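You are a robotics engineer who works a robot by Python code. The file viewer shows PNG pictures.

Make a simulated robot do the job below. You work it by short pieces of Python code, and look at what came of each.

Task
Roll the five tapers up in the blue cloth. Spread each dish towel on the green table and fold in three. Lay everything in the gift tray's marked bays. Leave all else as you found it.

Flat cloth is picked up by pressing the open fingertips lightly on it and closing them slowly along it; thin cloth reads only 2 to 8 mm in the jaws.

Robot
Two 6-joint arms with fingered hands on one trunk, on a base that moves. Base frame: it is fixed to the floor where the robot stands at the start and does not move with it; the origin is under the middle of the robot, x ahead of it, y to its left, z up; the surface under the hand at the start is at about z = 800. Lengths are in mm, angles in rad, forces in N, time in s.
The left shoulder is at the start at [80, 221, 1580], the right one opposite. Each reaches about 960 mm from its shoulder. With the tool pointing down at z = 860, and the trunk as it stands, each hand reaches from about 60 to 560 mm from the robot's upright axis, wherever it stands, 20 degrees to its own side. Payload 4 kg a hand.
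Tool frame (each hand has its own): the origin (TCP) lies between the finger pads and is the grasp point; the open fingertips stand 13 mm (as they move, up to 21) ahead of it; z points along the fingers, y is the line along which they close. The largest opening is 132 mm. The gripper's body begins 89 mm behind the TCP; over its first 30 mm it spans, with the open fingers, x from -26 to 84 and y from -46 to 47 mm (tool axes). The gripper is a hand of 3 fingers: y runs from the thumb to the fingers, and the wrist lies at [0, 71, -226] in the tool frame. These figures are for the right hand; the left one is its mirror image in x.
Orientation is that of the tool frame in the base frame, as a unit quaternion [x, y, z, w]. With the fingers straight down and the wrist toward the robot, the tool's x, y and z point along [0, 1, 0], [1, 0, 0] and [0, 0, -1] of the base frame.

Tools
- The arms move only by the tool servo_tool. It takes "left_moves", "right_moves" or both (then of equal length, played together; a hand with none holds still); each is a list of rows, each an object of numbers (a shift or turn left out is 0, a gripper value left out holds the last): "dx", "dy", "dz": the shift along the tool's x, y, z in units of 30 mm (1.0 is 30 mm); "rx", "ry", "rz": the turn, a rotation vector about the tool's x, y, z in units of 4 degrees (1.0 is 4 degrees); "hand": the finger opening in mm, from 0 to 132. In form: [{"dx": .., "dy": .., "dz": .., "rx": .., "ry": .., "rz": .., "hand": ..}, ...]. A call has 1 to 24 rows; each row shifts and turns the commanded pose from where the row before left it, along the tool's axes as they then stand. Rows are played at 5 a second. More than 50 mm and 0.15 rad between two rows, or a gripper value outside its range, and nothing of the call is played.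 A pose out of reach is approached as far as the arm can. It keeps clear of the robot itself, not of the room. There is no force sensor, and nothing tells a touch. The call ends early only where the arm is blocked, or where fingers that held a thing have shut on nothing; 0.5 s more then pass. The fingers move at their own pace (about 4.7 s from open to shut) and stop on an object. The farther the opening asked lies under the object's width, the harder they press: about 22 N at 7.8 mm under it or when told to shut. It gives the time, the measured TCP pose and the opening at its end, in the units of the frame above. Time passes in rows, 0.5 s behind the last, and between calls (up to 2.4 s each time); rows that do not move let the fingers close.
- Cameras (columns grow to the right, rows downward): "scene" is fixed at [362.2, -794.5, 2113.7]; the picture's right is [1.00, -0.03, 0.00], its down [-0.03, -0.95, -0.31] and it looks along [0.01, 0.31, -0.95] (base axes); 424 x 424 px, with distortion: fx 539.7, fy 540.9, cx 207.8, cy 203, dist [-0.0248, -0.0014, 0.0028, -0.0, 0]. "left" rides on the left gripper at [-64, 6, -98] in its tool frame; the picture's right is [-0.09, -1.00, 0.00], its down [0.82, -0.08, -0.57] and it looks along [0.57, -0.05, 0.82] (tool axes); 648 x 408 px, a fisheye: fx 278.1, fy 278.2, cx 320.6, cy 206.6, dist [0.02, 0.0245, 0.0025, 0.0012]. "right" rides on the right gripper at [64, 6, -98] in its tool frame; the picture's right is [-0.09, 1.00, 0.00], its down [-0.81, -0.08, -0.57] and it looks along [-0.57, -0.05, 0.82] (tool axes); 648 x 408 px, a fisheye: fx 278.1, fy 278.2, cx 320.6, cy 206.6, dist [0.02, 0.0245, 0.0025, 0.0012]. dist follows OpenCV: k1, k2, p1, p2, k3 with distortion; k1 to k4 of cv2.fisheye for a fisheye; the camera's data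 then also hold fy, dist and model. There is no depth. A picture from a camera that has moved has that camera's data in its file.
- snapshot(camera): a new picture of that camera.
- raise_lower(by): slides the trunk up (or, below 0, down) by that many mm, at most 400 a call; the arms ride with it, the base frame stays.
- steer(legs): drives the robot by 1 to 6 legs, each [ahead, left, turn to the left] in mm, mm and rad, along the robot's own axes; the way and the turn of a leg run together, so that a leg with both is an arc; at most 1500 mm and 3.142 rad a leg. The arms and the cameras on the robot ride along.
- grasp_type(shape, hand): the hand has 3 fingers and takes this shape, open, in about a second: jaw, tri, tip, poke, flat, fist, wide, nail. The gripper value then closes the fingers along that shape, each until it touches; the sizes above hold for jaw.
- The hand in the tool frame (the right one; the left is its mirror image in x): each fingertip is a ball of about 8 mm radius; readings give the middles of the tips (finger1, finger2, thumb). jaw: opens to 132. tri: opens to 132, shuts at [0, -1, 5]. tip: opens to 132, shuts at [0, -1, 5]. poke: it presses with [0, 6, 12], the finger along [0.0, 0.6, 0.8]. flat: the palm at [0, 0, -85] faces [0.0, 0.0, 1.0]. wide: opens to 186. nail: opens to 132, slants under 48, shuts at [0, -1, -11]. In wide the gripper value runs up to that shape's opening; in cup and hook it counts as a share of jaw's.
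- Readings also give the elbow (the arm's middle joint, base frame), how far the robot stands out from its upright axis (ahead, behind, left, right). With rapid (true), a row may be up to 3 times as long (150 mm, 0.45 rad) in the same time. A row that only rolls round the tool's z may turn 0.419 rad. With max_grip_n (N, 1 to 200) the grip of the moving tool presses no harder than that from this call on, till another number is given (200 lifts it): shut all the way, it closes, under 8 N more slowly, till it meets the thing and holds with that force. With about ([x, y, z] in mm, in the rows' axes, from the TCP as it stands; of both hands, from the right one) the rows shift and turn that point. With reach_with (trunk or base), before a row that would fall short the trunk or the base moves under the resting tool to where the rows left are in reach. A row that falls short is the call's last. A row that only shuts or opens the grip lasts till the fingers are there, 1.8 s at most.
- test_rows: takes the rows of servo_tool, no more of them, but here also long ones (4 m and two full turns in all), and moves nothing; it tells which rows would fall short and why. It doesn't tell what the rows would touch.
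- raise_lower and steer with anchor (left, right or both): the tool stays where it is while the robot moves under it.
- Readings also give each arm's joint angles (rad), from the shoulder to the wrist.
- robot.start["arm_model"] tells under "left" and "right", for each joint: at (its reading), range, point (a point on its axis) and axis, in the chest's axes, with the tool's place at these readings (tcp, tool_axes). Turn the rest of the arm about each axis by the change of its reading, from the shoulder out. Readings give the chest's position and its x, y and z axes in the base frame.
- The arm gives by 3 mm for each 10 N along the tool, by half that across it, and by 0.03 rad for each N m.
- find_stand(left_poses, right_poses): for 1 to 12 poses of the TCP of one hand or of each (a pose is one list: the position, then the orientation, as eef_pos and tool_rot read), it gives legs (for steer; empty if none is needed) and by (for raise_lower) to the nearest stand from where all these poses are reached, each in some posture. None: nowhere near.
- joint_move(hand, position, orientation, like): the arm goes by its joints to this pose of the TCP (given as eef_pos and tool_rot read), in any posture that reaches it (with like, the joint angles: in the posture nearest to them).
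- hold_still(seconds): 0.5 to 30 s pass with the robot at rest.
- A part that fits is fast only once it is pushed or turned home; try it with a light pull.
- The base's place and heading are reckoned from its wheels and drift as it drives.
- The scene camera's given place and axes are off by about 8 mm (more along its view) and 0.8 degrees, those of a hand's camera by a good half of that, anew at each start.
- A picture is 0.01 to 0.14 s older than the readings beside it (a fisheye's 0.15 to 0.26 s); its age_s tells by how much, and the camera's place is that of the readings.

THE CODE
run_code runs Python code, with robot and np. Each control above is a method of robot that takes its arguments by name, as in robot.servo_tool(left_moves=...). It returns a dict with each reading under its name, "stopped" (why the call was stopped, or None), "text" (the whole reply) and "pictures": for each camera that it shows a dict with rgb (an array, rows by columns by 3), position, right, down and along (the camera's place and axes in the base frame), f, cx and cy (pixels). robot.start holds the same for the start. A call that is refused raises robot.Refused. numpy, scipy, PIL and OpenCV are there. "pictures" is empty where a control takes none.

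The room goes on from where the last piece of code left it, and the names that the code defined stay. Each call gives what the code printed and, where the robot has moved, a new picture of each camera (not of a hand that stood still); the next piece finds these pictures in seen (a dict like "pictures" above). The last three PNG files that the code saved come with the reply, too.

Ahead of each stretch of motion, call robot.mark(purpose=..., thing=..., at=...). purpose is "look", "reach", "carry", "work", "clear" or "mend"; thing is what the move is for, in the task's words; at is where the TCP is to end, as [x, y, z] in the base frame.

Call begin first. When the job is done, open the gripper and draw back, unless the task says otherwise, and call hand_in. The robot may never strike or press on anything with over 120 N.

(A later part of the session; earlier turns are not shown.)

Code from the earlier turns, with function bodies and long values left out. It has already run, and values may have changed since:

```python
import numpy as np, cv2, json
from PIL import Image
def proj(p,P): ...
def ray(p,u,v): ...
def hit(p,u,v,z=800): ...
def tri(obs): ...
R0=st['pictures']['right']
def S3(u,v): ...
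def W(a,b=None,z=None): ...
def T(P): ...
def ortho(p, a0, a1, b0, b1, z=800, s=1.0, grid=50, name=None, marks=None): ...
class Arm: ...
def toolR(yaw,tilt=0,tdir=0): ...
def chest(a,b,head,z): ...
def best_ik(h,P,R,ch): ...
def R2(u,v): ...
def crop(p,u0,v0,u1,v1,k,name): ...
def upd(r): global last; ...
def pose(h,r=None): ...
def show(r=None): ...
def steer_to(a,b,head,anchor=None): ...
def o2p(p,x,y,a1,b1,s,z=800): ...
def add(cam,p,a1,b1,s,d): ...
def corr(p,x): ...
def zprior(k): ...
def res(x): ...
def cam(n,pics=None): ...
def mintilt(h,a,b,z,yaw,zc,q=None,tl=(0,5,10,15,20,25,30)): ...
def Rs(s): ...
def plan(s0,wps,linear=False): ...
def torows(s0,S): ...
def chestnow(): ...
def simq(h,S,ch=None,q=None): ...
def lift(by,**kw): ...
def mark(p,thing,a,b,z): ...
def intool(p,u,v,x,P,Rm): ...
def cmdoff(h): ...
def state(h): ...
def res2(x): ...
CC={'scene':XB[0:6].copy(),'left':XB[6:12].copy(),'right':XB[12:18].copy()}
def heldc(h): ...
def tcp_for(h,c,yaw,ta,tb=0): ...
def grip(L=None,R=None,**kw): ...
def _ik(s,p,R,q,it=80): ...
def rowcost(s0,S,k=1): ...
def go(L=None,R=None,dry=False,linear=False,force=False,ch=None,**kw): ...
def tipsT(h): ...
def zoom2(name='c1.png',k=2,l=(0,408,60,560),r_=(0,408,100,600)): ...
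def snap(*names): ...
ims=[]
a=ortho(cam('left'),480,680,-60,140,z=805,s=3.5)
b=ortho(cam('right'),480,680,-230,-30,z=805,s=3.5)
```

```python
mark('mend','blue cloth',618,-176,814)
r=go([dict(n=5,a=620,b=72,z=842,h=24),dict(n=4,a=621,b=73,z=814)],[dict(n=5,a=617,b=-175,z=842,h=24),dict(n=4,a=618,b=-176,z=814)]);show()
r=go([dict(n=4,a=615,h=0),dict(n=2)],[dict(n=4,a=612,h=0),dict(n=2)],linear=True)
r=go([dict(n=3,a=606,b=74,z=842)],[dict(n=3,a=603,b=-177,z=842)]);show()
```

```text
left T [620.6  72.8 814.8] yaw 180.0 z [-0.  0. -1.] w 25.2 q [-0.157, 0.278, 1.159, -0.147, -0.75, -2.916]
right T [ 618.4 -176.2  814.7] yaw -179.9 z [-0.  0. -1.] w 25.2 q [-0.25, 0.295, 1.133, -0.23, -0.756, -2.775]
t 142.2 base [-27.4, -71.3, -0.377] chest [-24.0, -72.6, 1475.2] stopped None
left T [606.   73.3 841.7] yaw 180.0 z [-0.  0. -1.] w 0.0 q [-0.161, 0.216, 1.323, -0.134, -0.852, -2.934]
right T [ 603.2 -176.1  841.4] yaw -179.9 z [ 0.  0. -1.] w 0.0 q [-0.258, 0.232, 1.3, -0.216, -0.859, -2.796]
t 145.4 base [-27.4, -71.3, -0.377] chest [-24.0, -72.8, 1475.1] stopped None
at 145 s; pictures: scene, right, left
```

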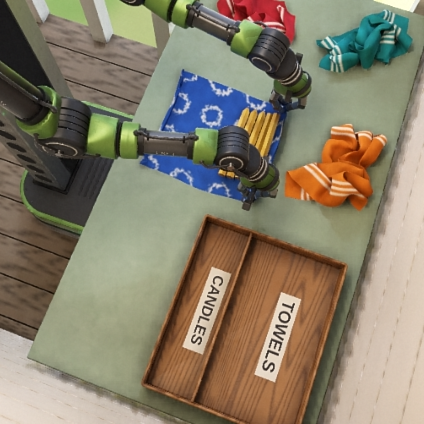

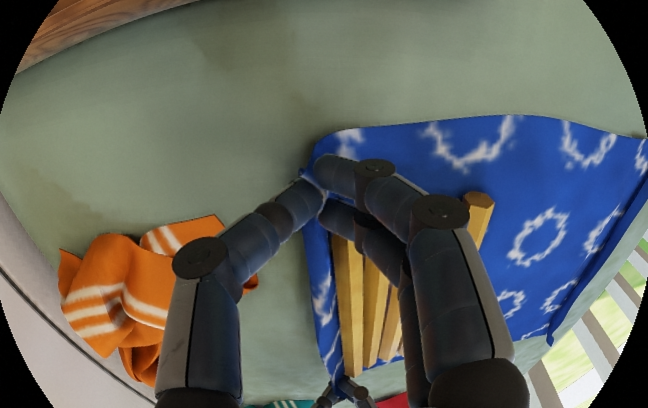

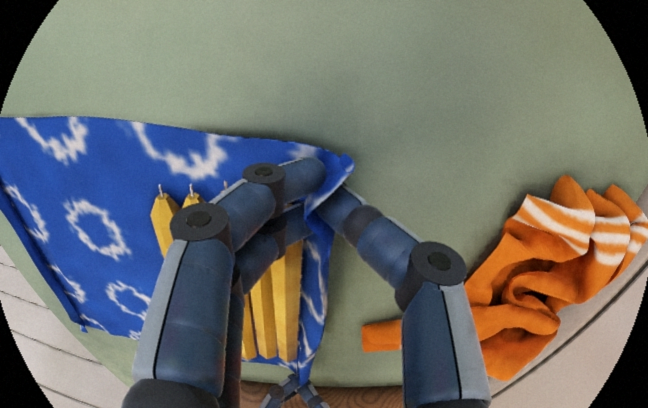

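```python
mark('work','blue cloth',490,-177,866)
r=go([dict(n=4,a=578,z=878),dict(n=5,a=535,z=890),dict(n=5,a=490,z=868)],[dict(n=4,a=575,z=878),dict(n=5,a=532,z=890),dict(n=5,a=487,z=868)]);show()
snap();ortho(cam('scene'),260,660,-260,180,z=815,s=2.4,name='o_s.png');
```

```text
left T [489.8  73.6 866.6] yaw 180.0 z [-0.  0. -1.] w 0.0 q [-0.211, -0.099, 1.765, -0.161, -0.984, -2.892]
right T [ 487.  -176.3  867.5] yaw -179.9 z [ 0.    0.01 -1.  ] w 0.0 q [-0.342, -0.077, 1.744, -0.257, -1.011, -2.733]
t 148.7 base [-27.4, -71.3, -0.377] chest [-25.0, -72.4, 1475.2] stopped None
at 149 s; pictures: scene, right, left, o_s.png
```

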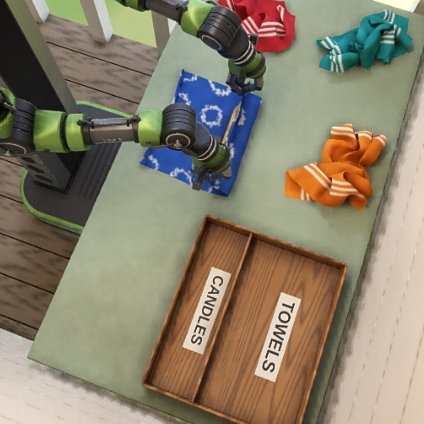

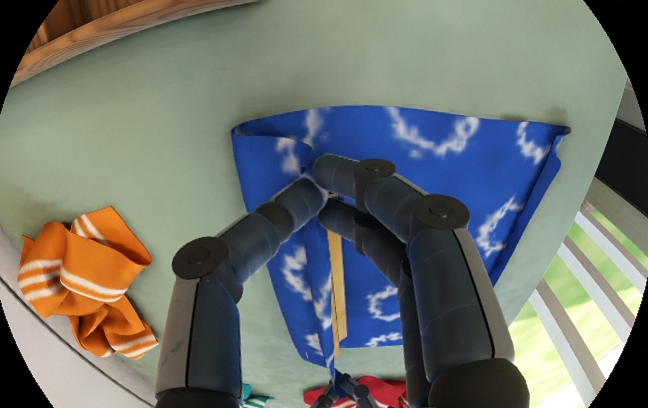

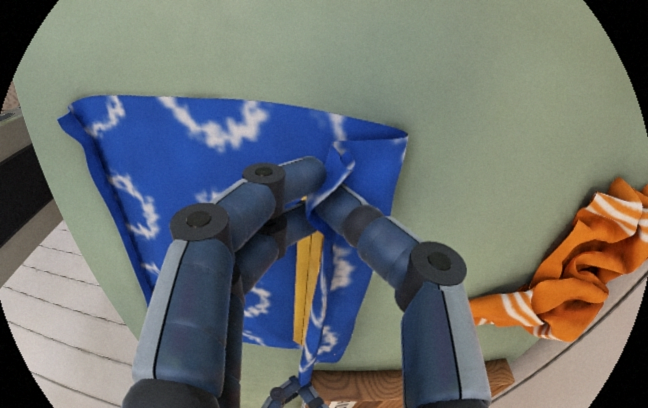

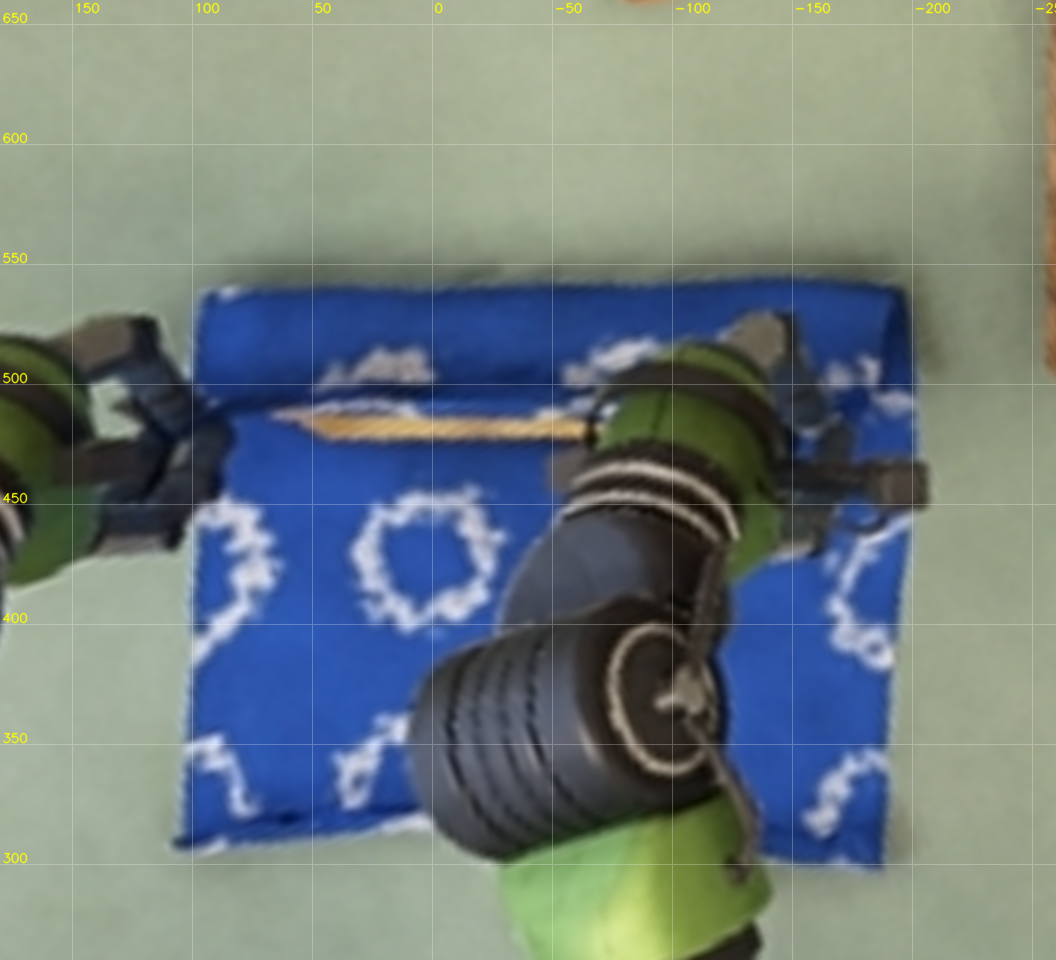

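```python
mark('work','blue cloth',448,-177,830)
r=go([dict(n=4,a=463,z=856),dict(n=4,a=450,z=830)],[dict(n=4,a=461,z=856),dict(n=4,a=448,z=830)]);show()
snap();ortho(cam('scene'),260,660,-260,180,z=815,s=2.4,name='o_s.png')
a=ortho(cam('left'),380,580,-60,140,z=820,s=3.5);b=ortho(cam('right'),380,580,-230,-30,z=820,s=3.5)
Image.fromarray(np.hstack([a,b])).save('o_r.png')
```

```text
left T [451.5  72.9 832.5] yaw 180.0 z [ 0. -0. -1.] w 0.0 q [-0.237, -0.192, 1.752, -0.192, -0.881, -2.838]
right T [ 448.3 -175.6  830.4] yaw -179.7 z [ 0.    0.01 -1.  ] w 0.0 q [-0.384, -0.164, 1.719, -0.305, -0.913, -2.648]
t 150.9 base [-27.4, -71.4, -0.377] chest [-26.0, -72.1, 1475.3] stopped None
at 151 s; pictures: scene, right, left, o_s.png, o_r.png
```

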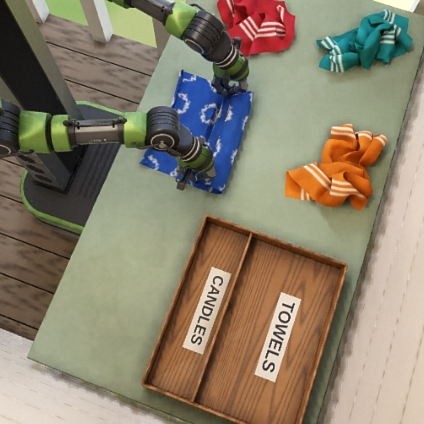

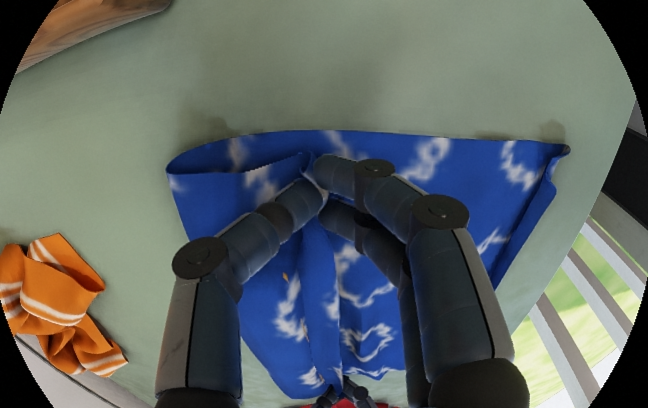

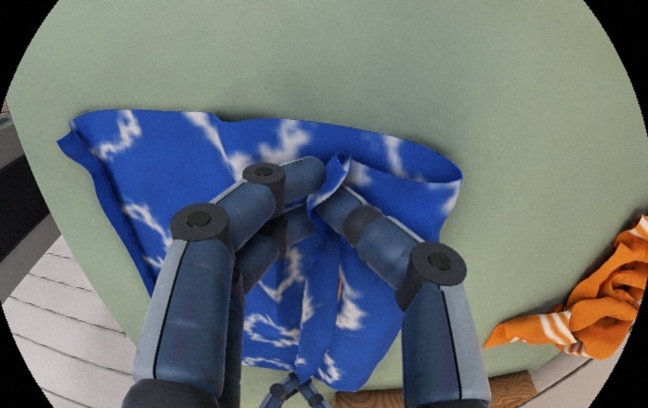

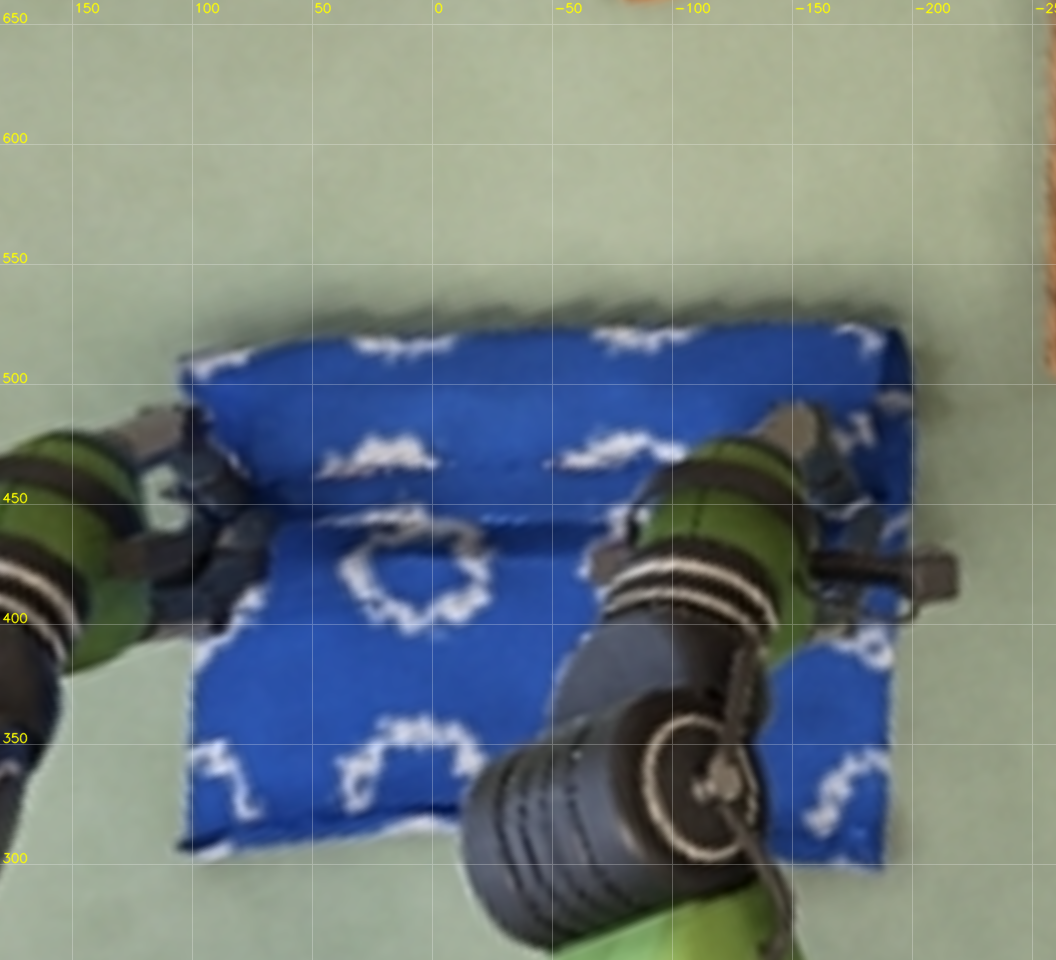

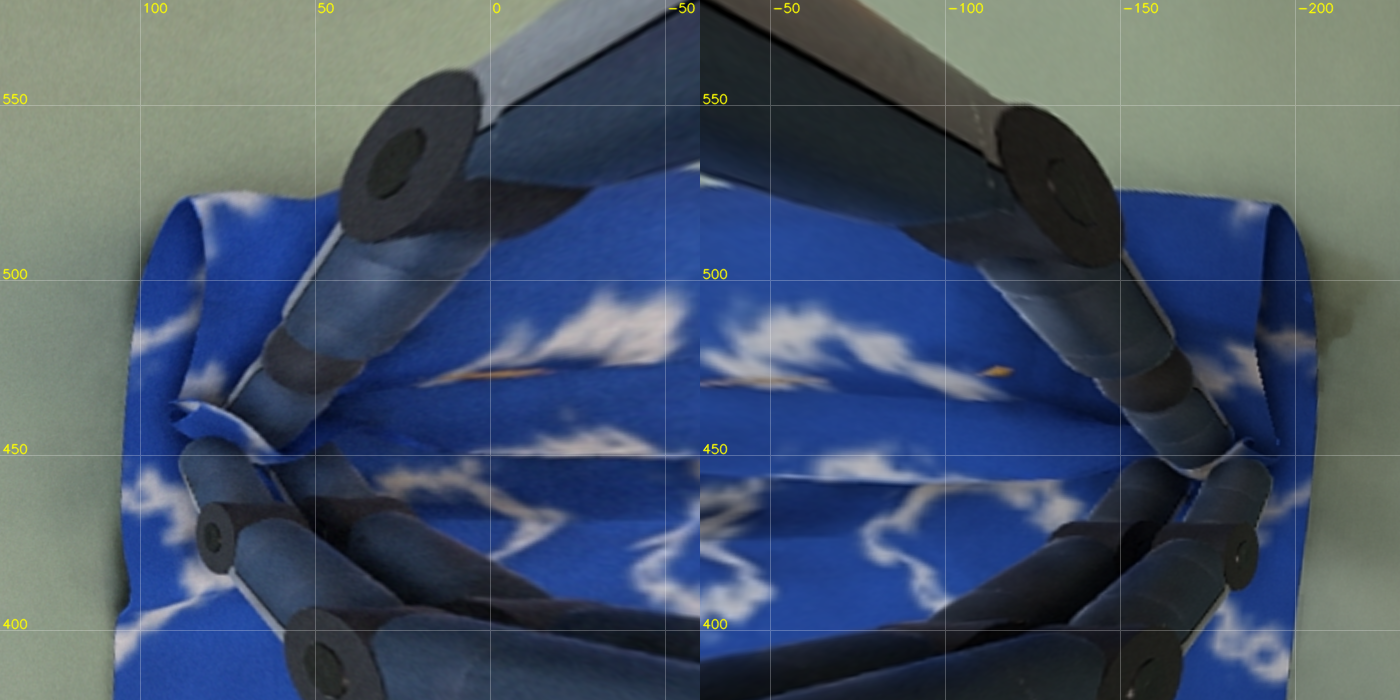

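```python
mark('clear','blue cloth',440,-177,868)
r=go([dict(n=2,a=450,z=824),dict(n=4,a=446,h=20),dict(n=3,a=438,z=866,h=24)],[dict(n=2,a=447,z=824),dict(n=4,a=443,h=20),dict(n=3,a=435,z=866,h=24)])
mark('reach','blue cloth',316,-163,836)
r=go([dict(n=6,a=322,b=76,z=836)],[dict(n=6,a=316,b=-163,z=836)]);show()
snap();ortho(cam('scene'),260,660,-260,180,z=815,s=2.4,name='o_s.png')
a=ortho(cam('left'),260,540,-60,140,z=805,s=3.2,marks=tipsT('left'));b=ortho(cam('right'),260,540,-230,-30,z=805,s=3.2,marks=tipsT('right'))
Image.fromarray(np.hstack([a,b])).save('o_r.png')
```

```text
left T [322.1  76.2 836.2] yaw 180.0 z [-0.  0. -1.] w 25.0 q [-0.386, -0.518, 2.0, -0.326, -0.846, -2.623]
right T [ 315.9 -162.5  836. ] yaw -179.9 z [ 0.  0. -1.] w 24.4 q [-0.684, -0.449, 1.957, -0.508, -0.991, -2.283]
t 155.7 base [-27.4, -71.3, -0.377] chest [-26.7, -71.8, 1475.2] stopped None
at 156 s; pictures: scene, right, left, o_s.png, o_r.png
```

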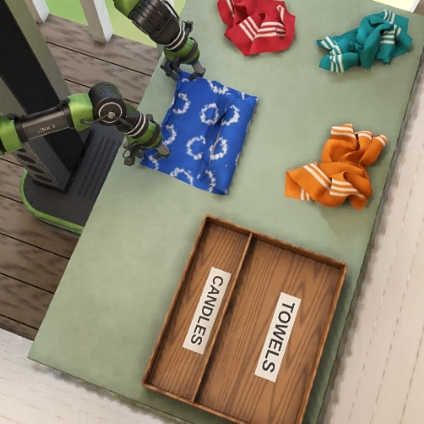

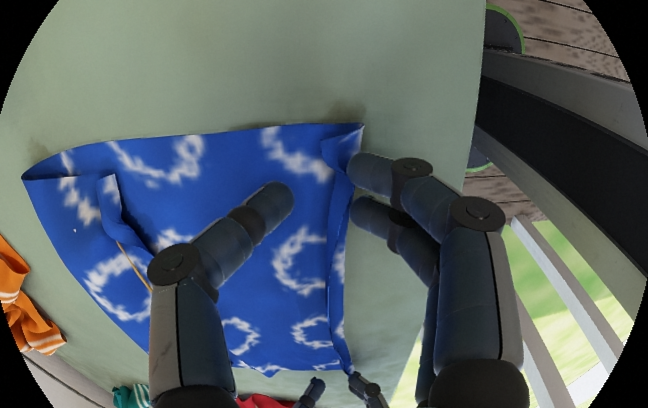

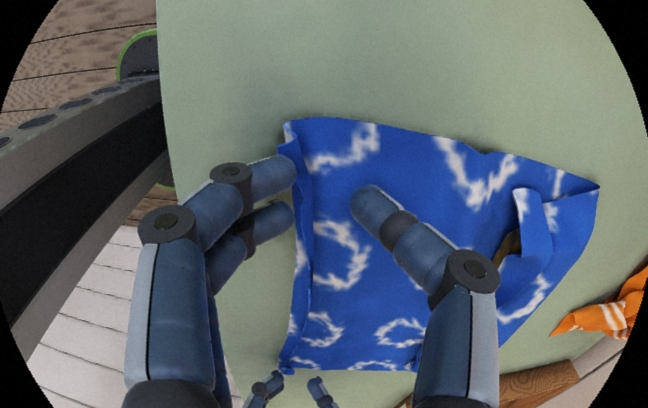

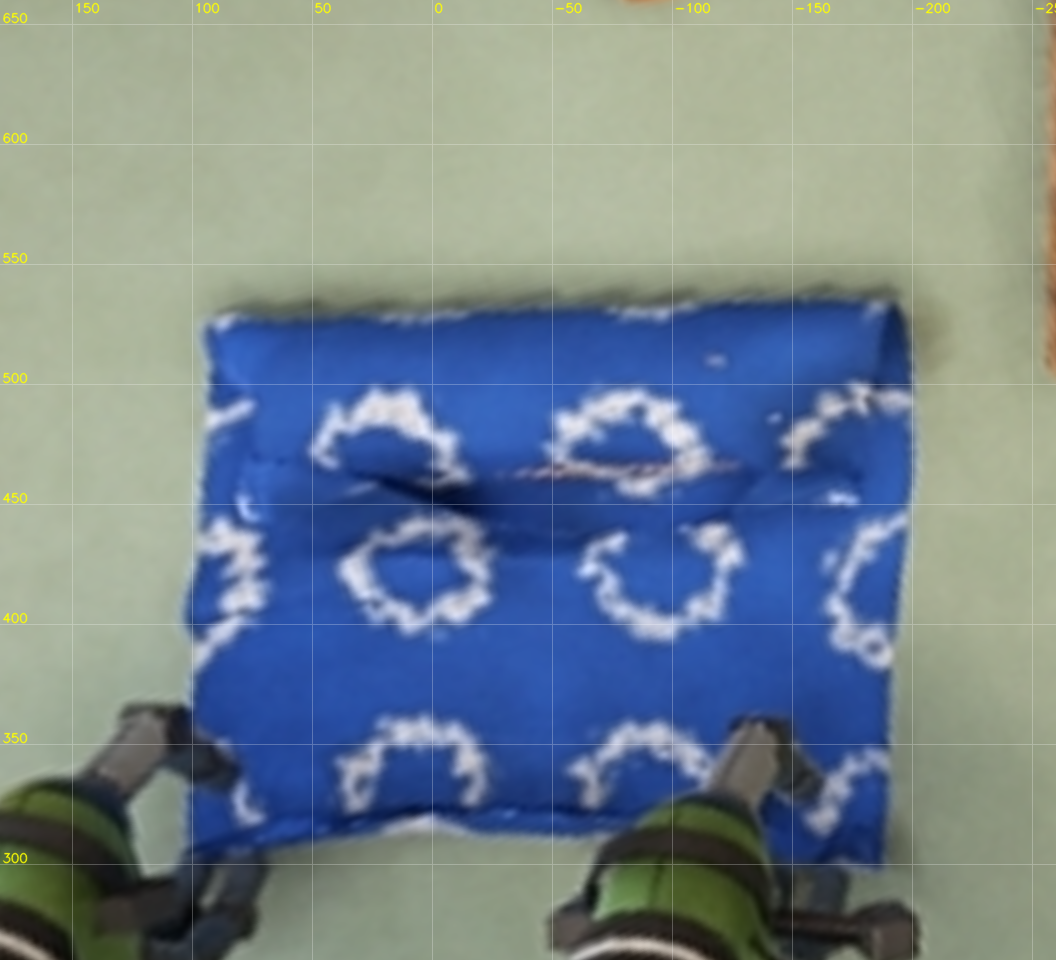

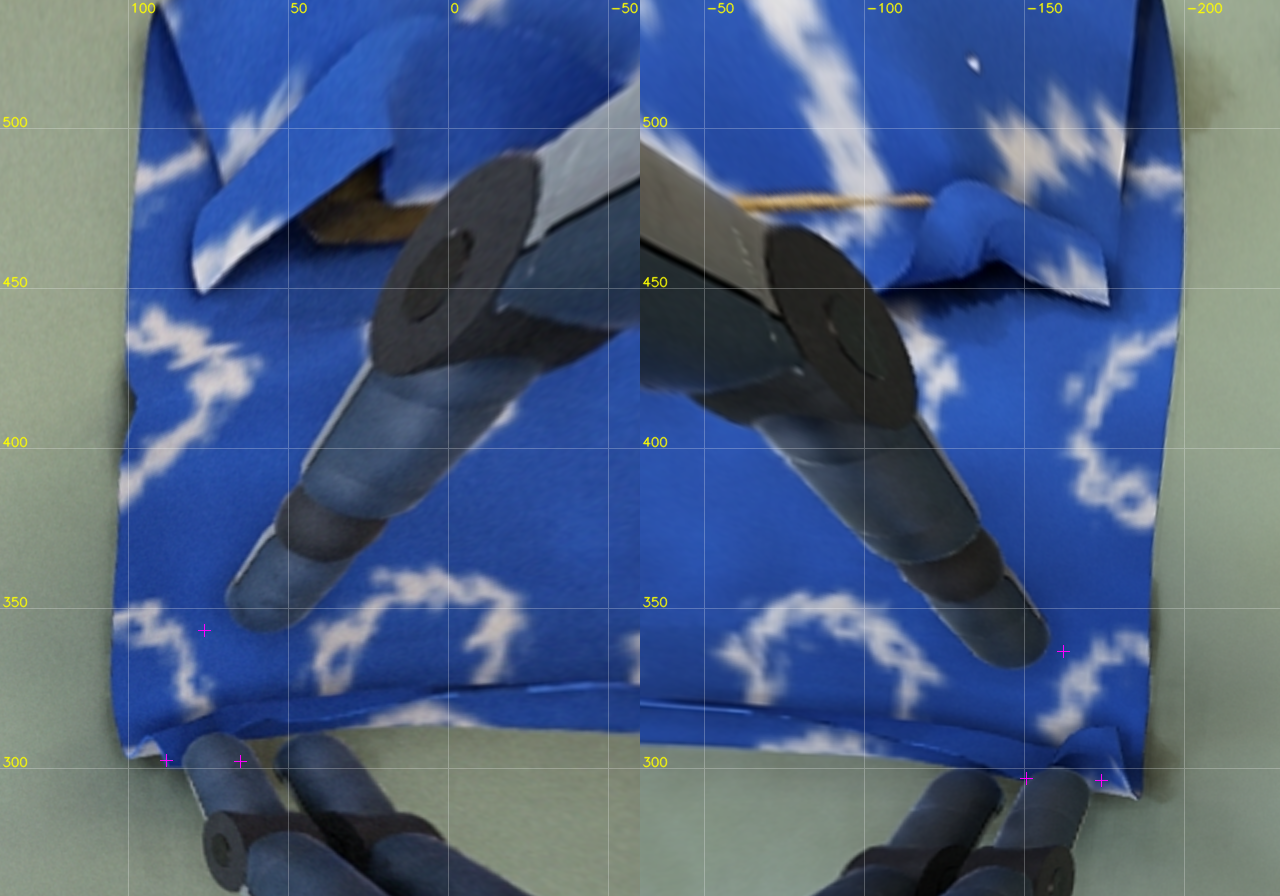

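```python
mark('reach','blue cloth',305,-163,814)
r=go([dict(n=4,a=313,b=76,z=813.6)],[dict(n=4,a=305,b=-163,z=813.6)])
mark('work','blue cloth',330,-164,848)
r=go([dict(n=4,a=321,h=0),dict(n=2)],[dict(n=4,a=313,h=0),dict(n=2)],linear=True)
r=go([dict(n=4,a=335,b=76,z=848)],[dict(n=4,a=328,b=-165,z=848)]);show()
```

```text
left T [334.1  75.6 847.7] yaw 180.0 z [-0.  0. -1.] w 0.0 q [-0.365, -0.494, 2.019, -0.298, -0.885, -2.667]
right T [ 326.9 -164.5  846.9] yaw -179.9 z [ 0.  0. -1.] w 0.0 q [-0.646, -0.433, 1.979, -0.475, -1.007, -2.349]
t 161.2 base [-27.4, -71.3, -0.377] chest [-26.6, -71.8, 1475.1] stopped None
at 161 s; pictures: scene, right, left
```

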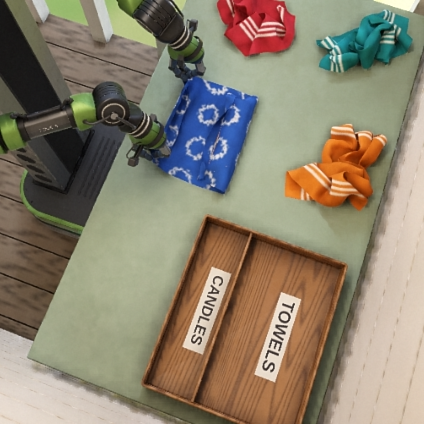

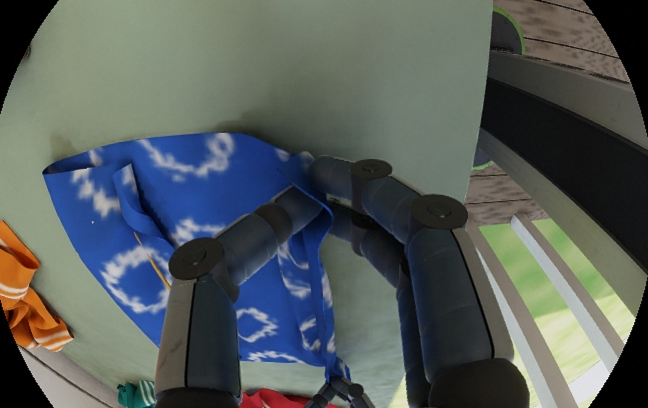

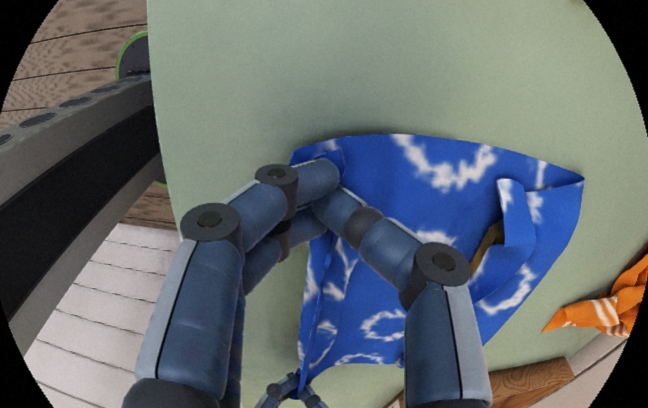

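```python
mark('work','blue cloth',552,-172,830)
r=go([dict(n=4,a=395,b=73,z=915),dict(n=4,a=470,b=71,z=938),dict(n=4,a=530,b=70,z=900),dict(n=5,a=547,b=69,z=830)],
     [dict(n=4,a=392,b=-168,z=918),dict(n=4,a=470,b=-170,z=943),dict(n=4,a=535,b=-171,z=903),dict(n=5,a=553,b=-172,z=830)]);show()
snap();ortho(cam('scene'),360,660,-260,180,z=815,s=2.4,name='o_s.png')
a=ortho(cam('left'),420,620,-60,140,z=818,s=3.5);b=ortho(cam('right'),420,620,-230,-30,z=818,s=3.5)
Image.fromarray(np.hstack([a,b])).save('o_r.png')
```

```text
left T [547.   68.9 830.9] yaw 180.0 z [-0.  0. -1.] w 0.0 q [-0.194, 0.061, 1.489, -0.161, -0.866, -2.89]
right T [ 553.2 -171.8  830.2] yaw -179.9 z [ 0.  0. -1.] w 0.0 q [-0.298, 0.105, 1.433, -0.248, -0.873, -2.745]
t 165.1 base [-27.4, -71.3, -0.377] chest [-24.4, -72.5, 1475.2] stopped None
at 165 s; pictures: scene, right, left, o_s.png, o_r.png
```

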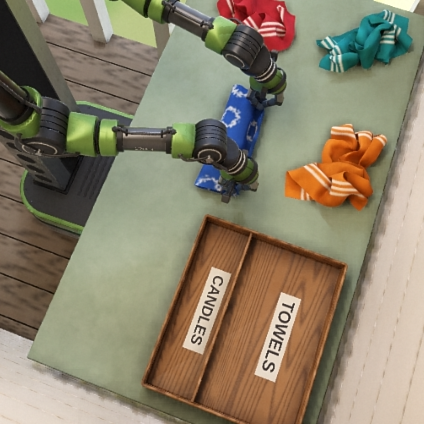

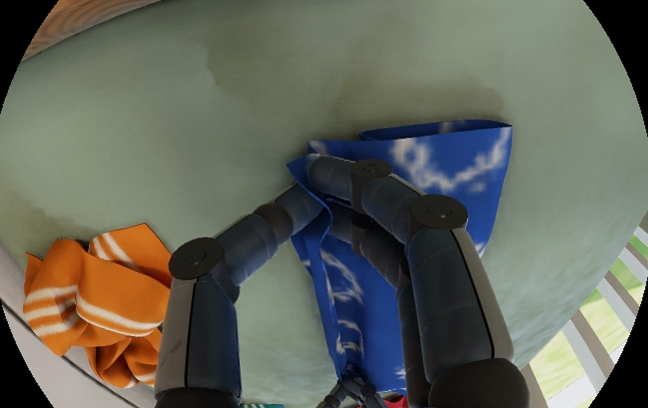

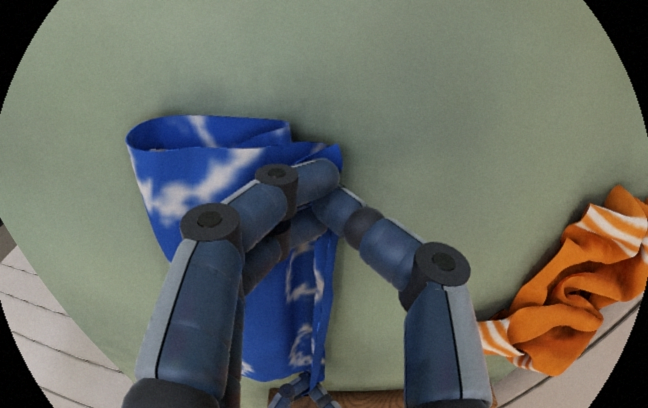

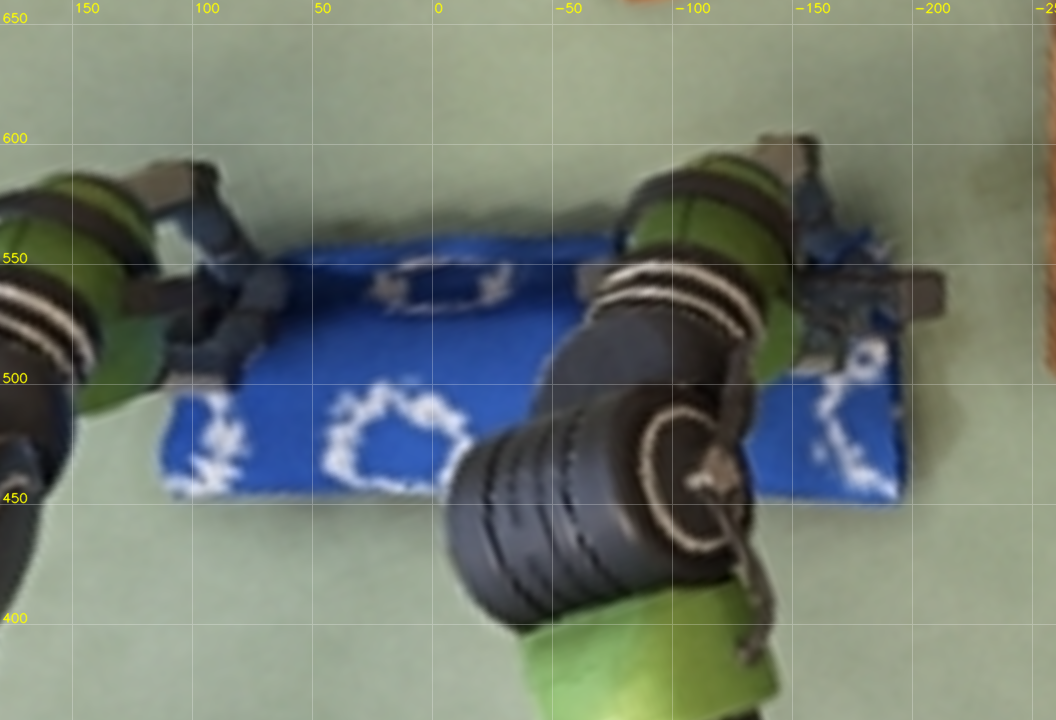

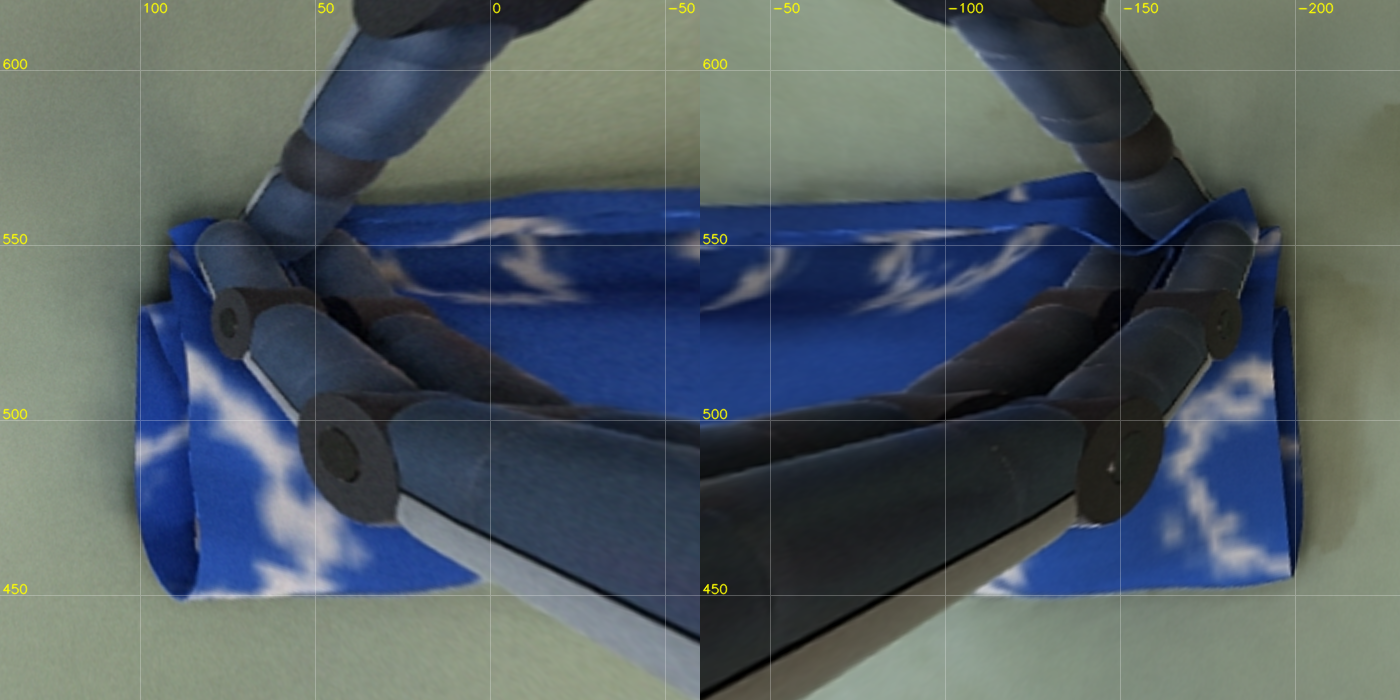

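```python
mark('work','blue cloth',570,-172,820)
r=go([dict(n=4,a=564,z=820),dict(n=4,a=570,h=22),dict(n=3,a=574,z=866,h=60)],[dict(n=4,a=569,z=820),dict(n=4,a=575,h=22),dict(n=3,a=579,z=866,h=60)]);show()
snap();ortho(cam('scene'),360,660,-260,180,z=815,s=2.4,name='o_s.png')
a=ortho(cam('left'),420,620,-60,140,z=815,s=3.5);b=ortho(cam('right'),420,620,-230,-30,z=815,s=3.5)
Image.fromarray(np.hstack([a,b])).save('o_r.png')
```

```text
left T [573.8  69.3 866. ] yaw 180.0 z [-0.  0. -1.] w 59.3 q [-0.182, 0.124, 1.515, -0.141, -0.953, -2.923]
right T [ 579.1 -172.3  866.6] yaw -179.9 z [ 0.  0. -1.] w 59.0 q [-0.281, 0.162, 1.468, -0.218, -0.958, -2.794]
t 167.8 base [-27.4, -71.3, -0.377] chest [-24.1, -72.7, 1475.1] stopped None
at 168 s; pictures: scene, right, left, o_s.png, o_r.png
```

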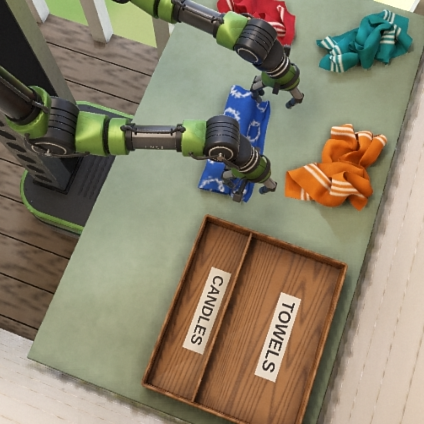

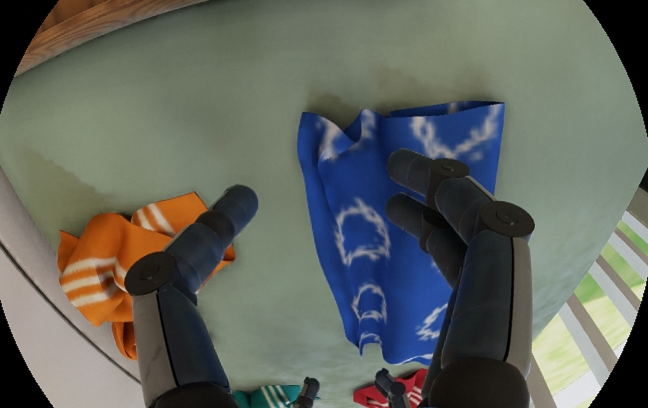

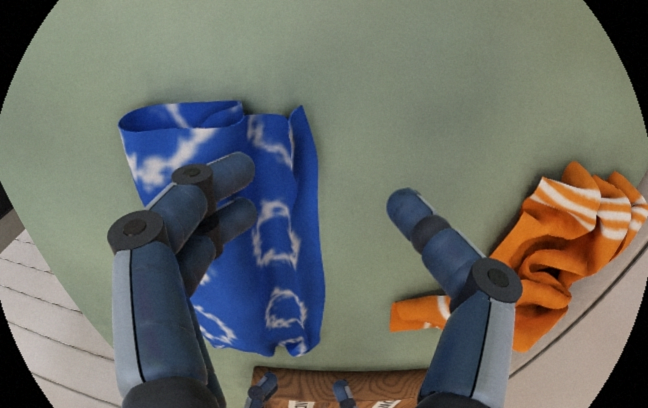

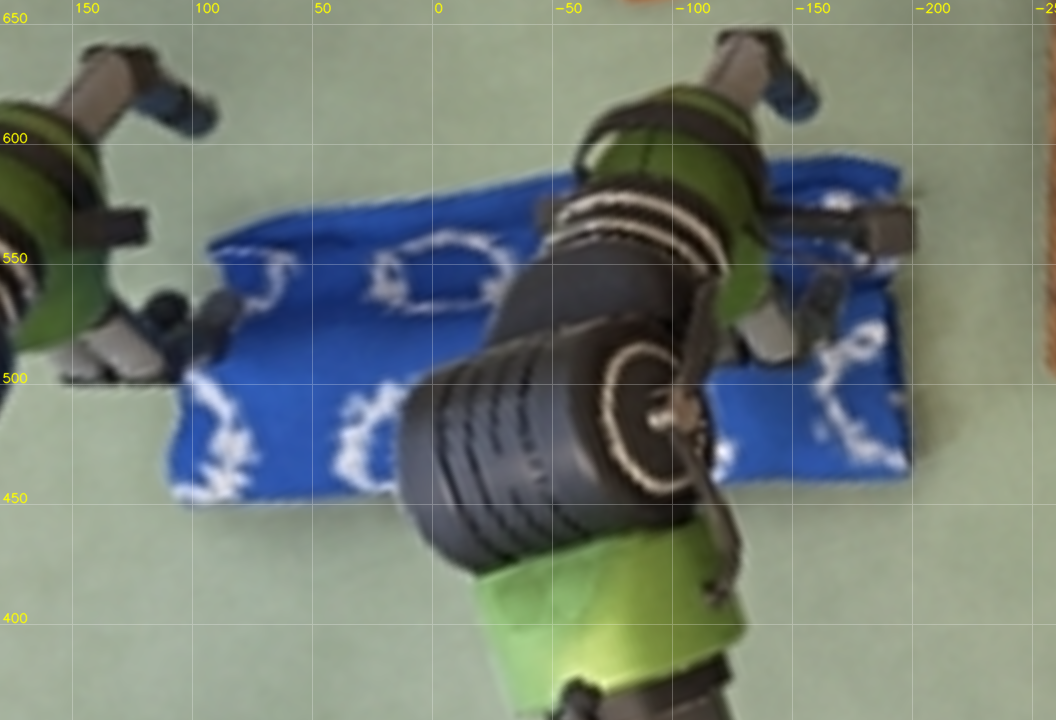

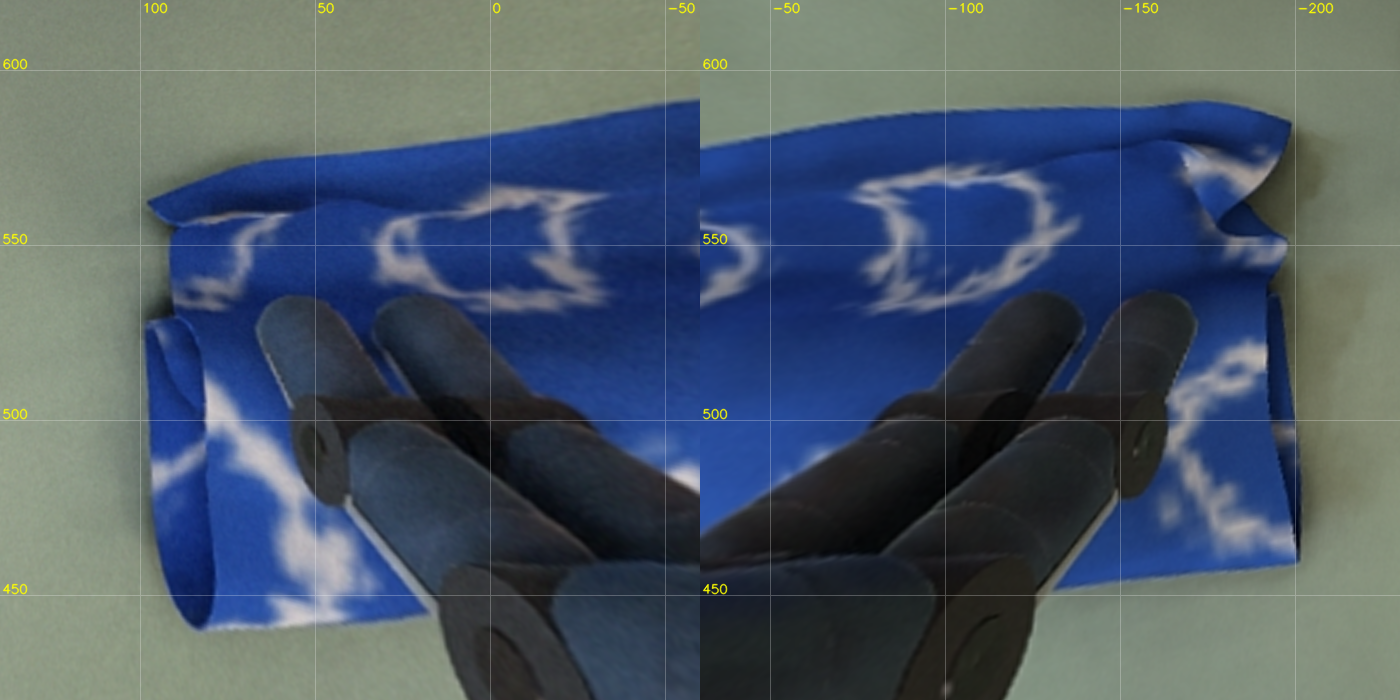

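```python
mark('reach','blue cloth roll',495,-48,816.5)
r=go([dict(n=8,a=590,b=185,z=935,yaw=-160,h=40),dict(n=4,a=600,b=195,z=950,yaw=-155)],
     [dict(n=7,a=497,b=-55,z=874,yaw=182,h=92),dict(n=5,a=495,b=-48,z=816.5)]);show()
snap('right','scene');ortho(cam('right'),420,620,-230,110,z=815,s=3,name='o_r.png',marks=tipsT('right'));
```

```text
left T [600.7 195.6 949.9] yaw -154.8 z [-0. -0. -1.] w 40.8 q [0.042, 0.211, 1.646, -0.264, -1.21, -2.738]
right T [495.1 -48.  816. ] yaw -178.2 z [ 0.  0. -1.] w 93.3 q [-0.625, 0.119, 1.374, -0.469, -0.935, -2.372]
t 170.7 base [-27.4, -71.3, -0.377] chest [-24.0, -72.0, 1475.2] stopped None
at 171 s; pictures: scene, right, left, o_r.png
```

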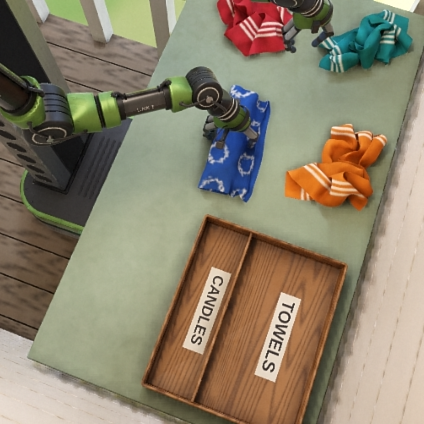

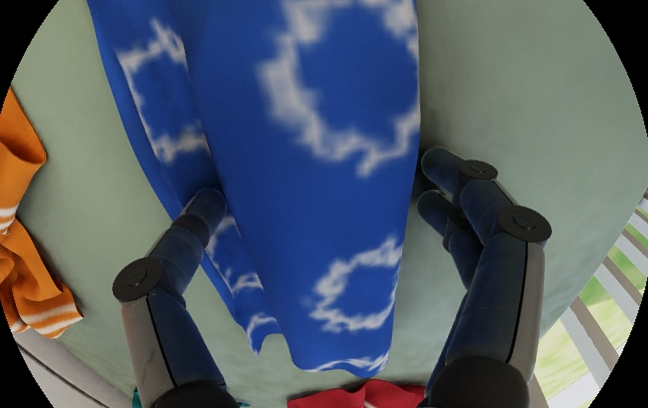

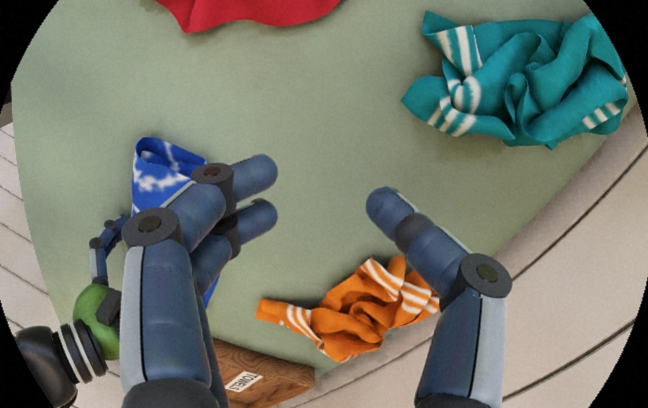

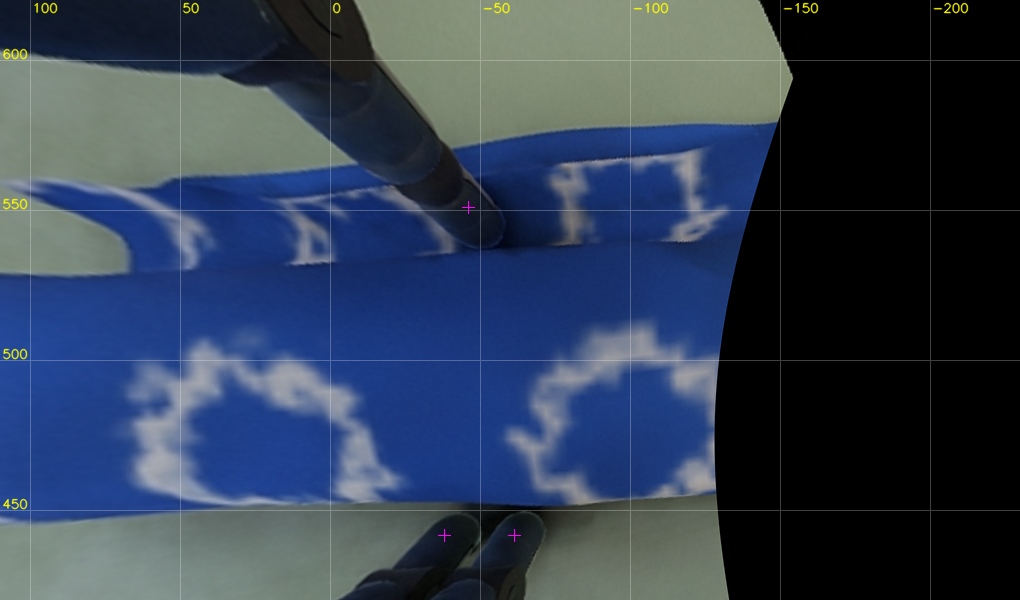

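```python
mark('reach','blue cloth roll',495,-48,816)
r=go(R=[dict(n=10,h=0)],max_grip_n=20);print(r['right_gripper_width'],r['right_fingertips'])
r=grip(R=0);print(r['right_gripper_width'],r['right_fingertips'],cmdoff('right'))
ims=[np.hstack([ortho(c,480,680,-740,-230,z=z,s=1.9) for c in(cam('scene'),corr(R0,CC['right']))]) for z in(807,835,852)]
Image.fromarray(np.vstack(ims)).save('o_r.png')
```

```text
34.3 [[12.0, 9.5, 6.3], [-12.9, 11.2, 5.7], [-0.6, -43.2, 3.9]]
34.3 [[12.0, 9.5, 6.3], [-12.9, 11.2, 5.7], [-0.6, -43.2, 3.9]] [-0.26041535 -0.64123125 -0.11221127]
at 178 s; pictures: scene, right, o_r.png
```

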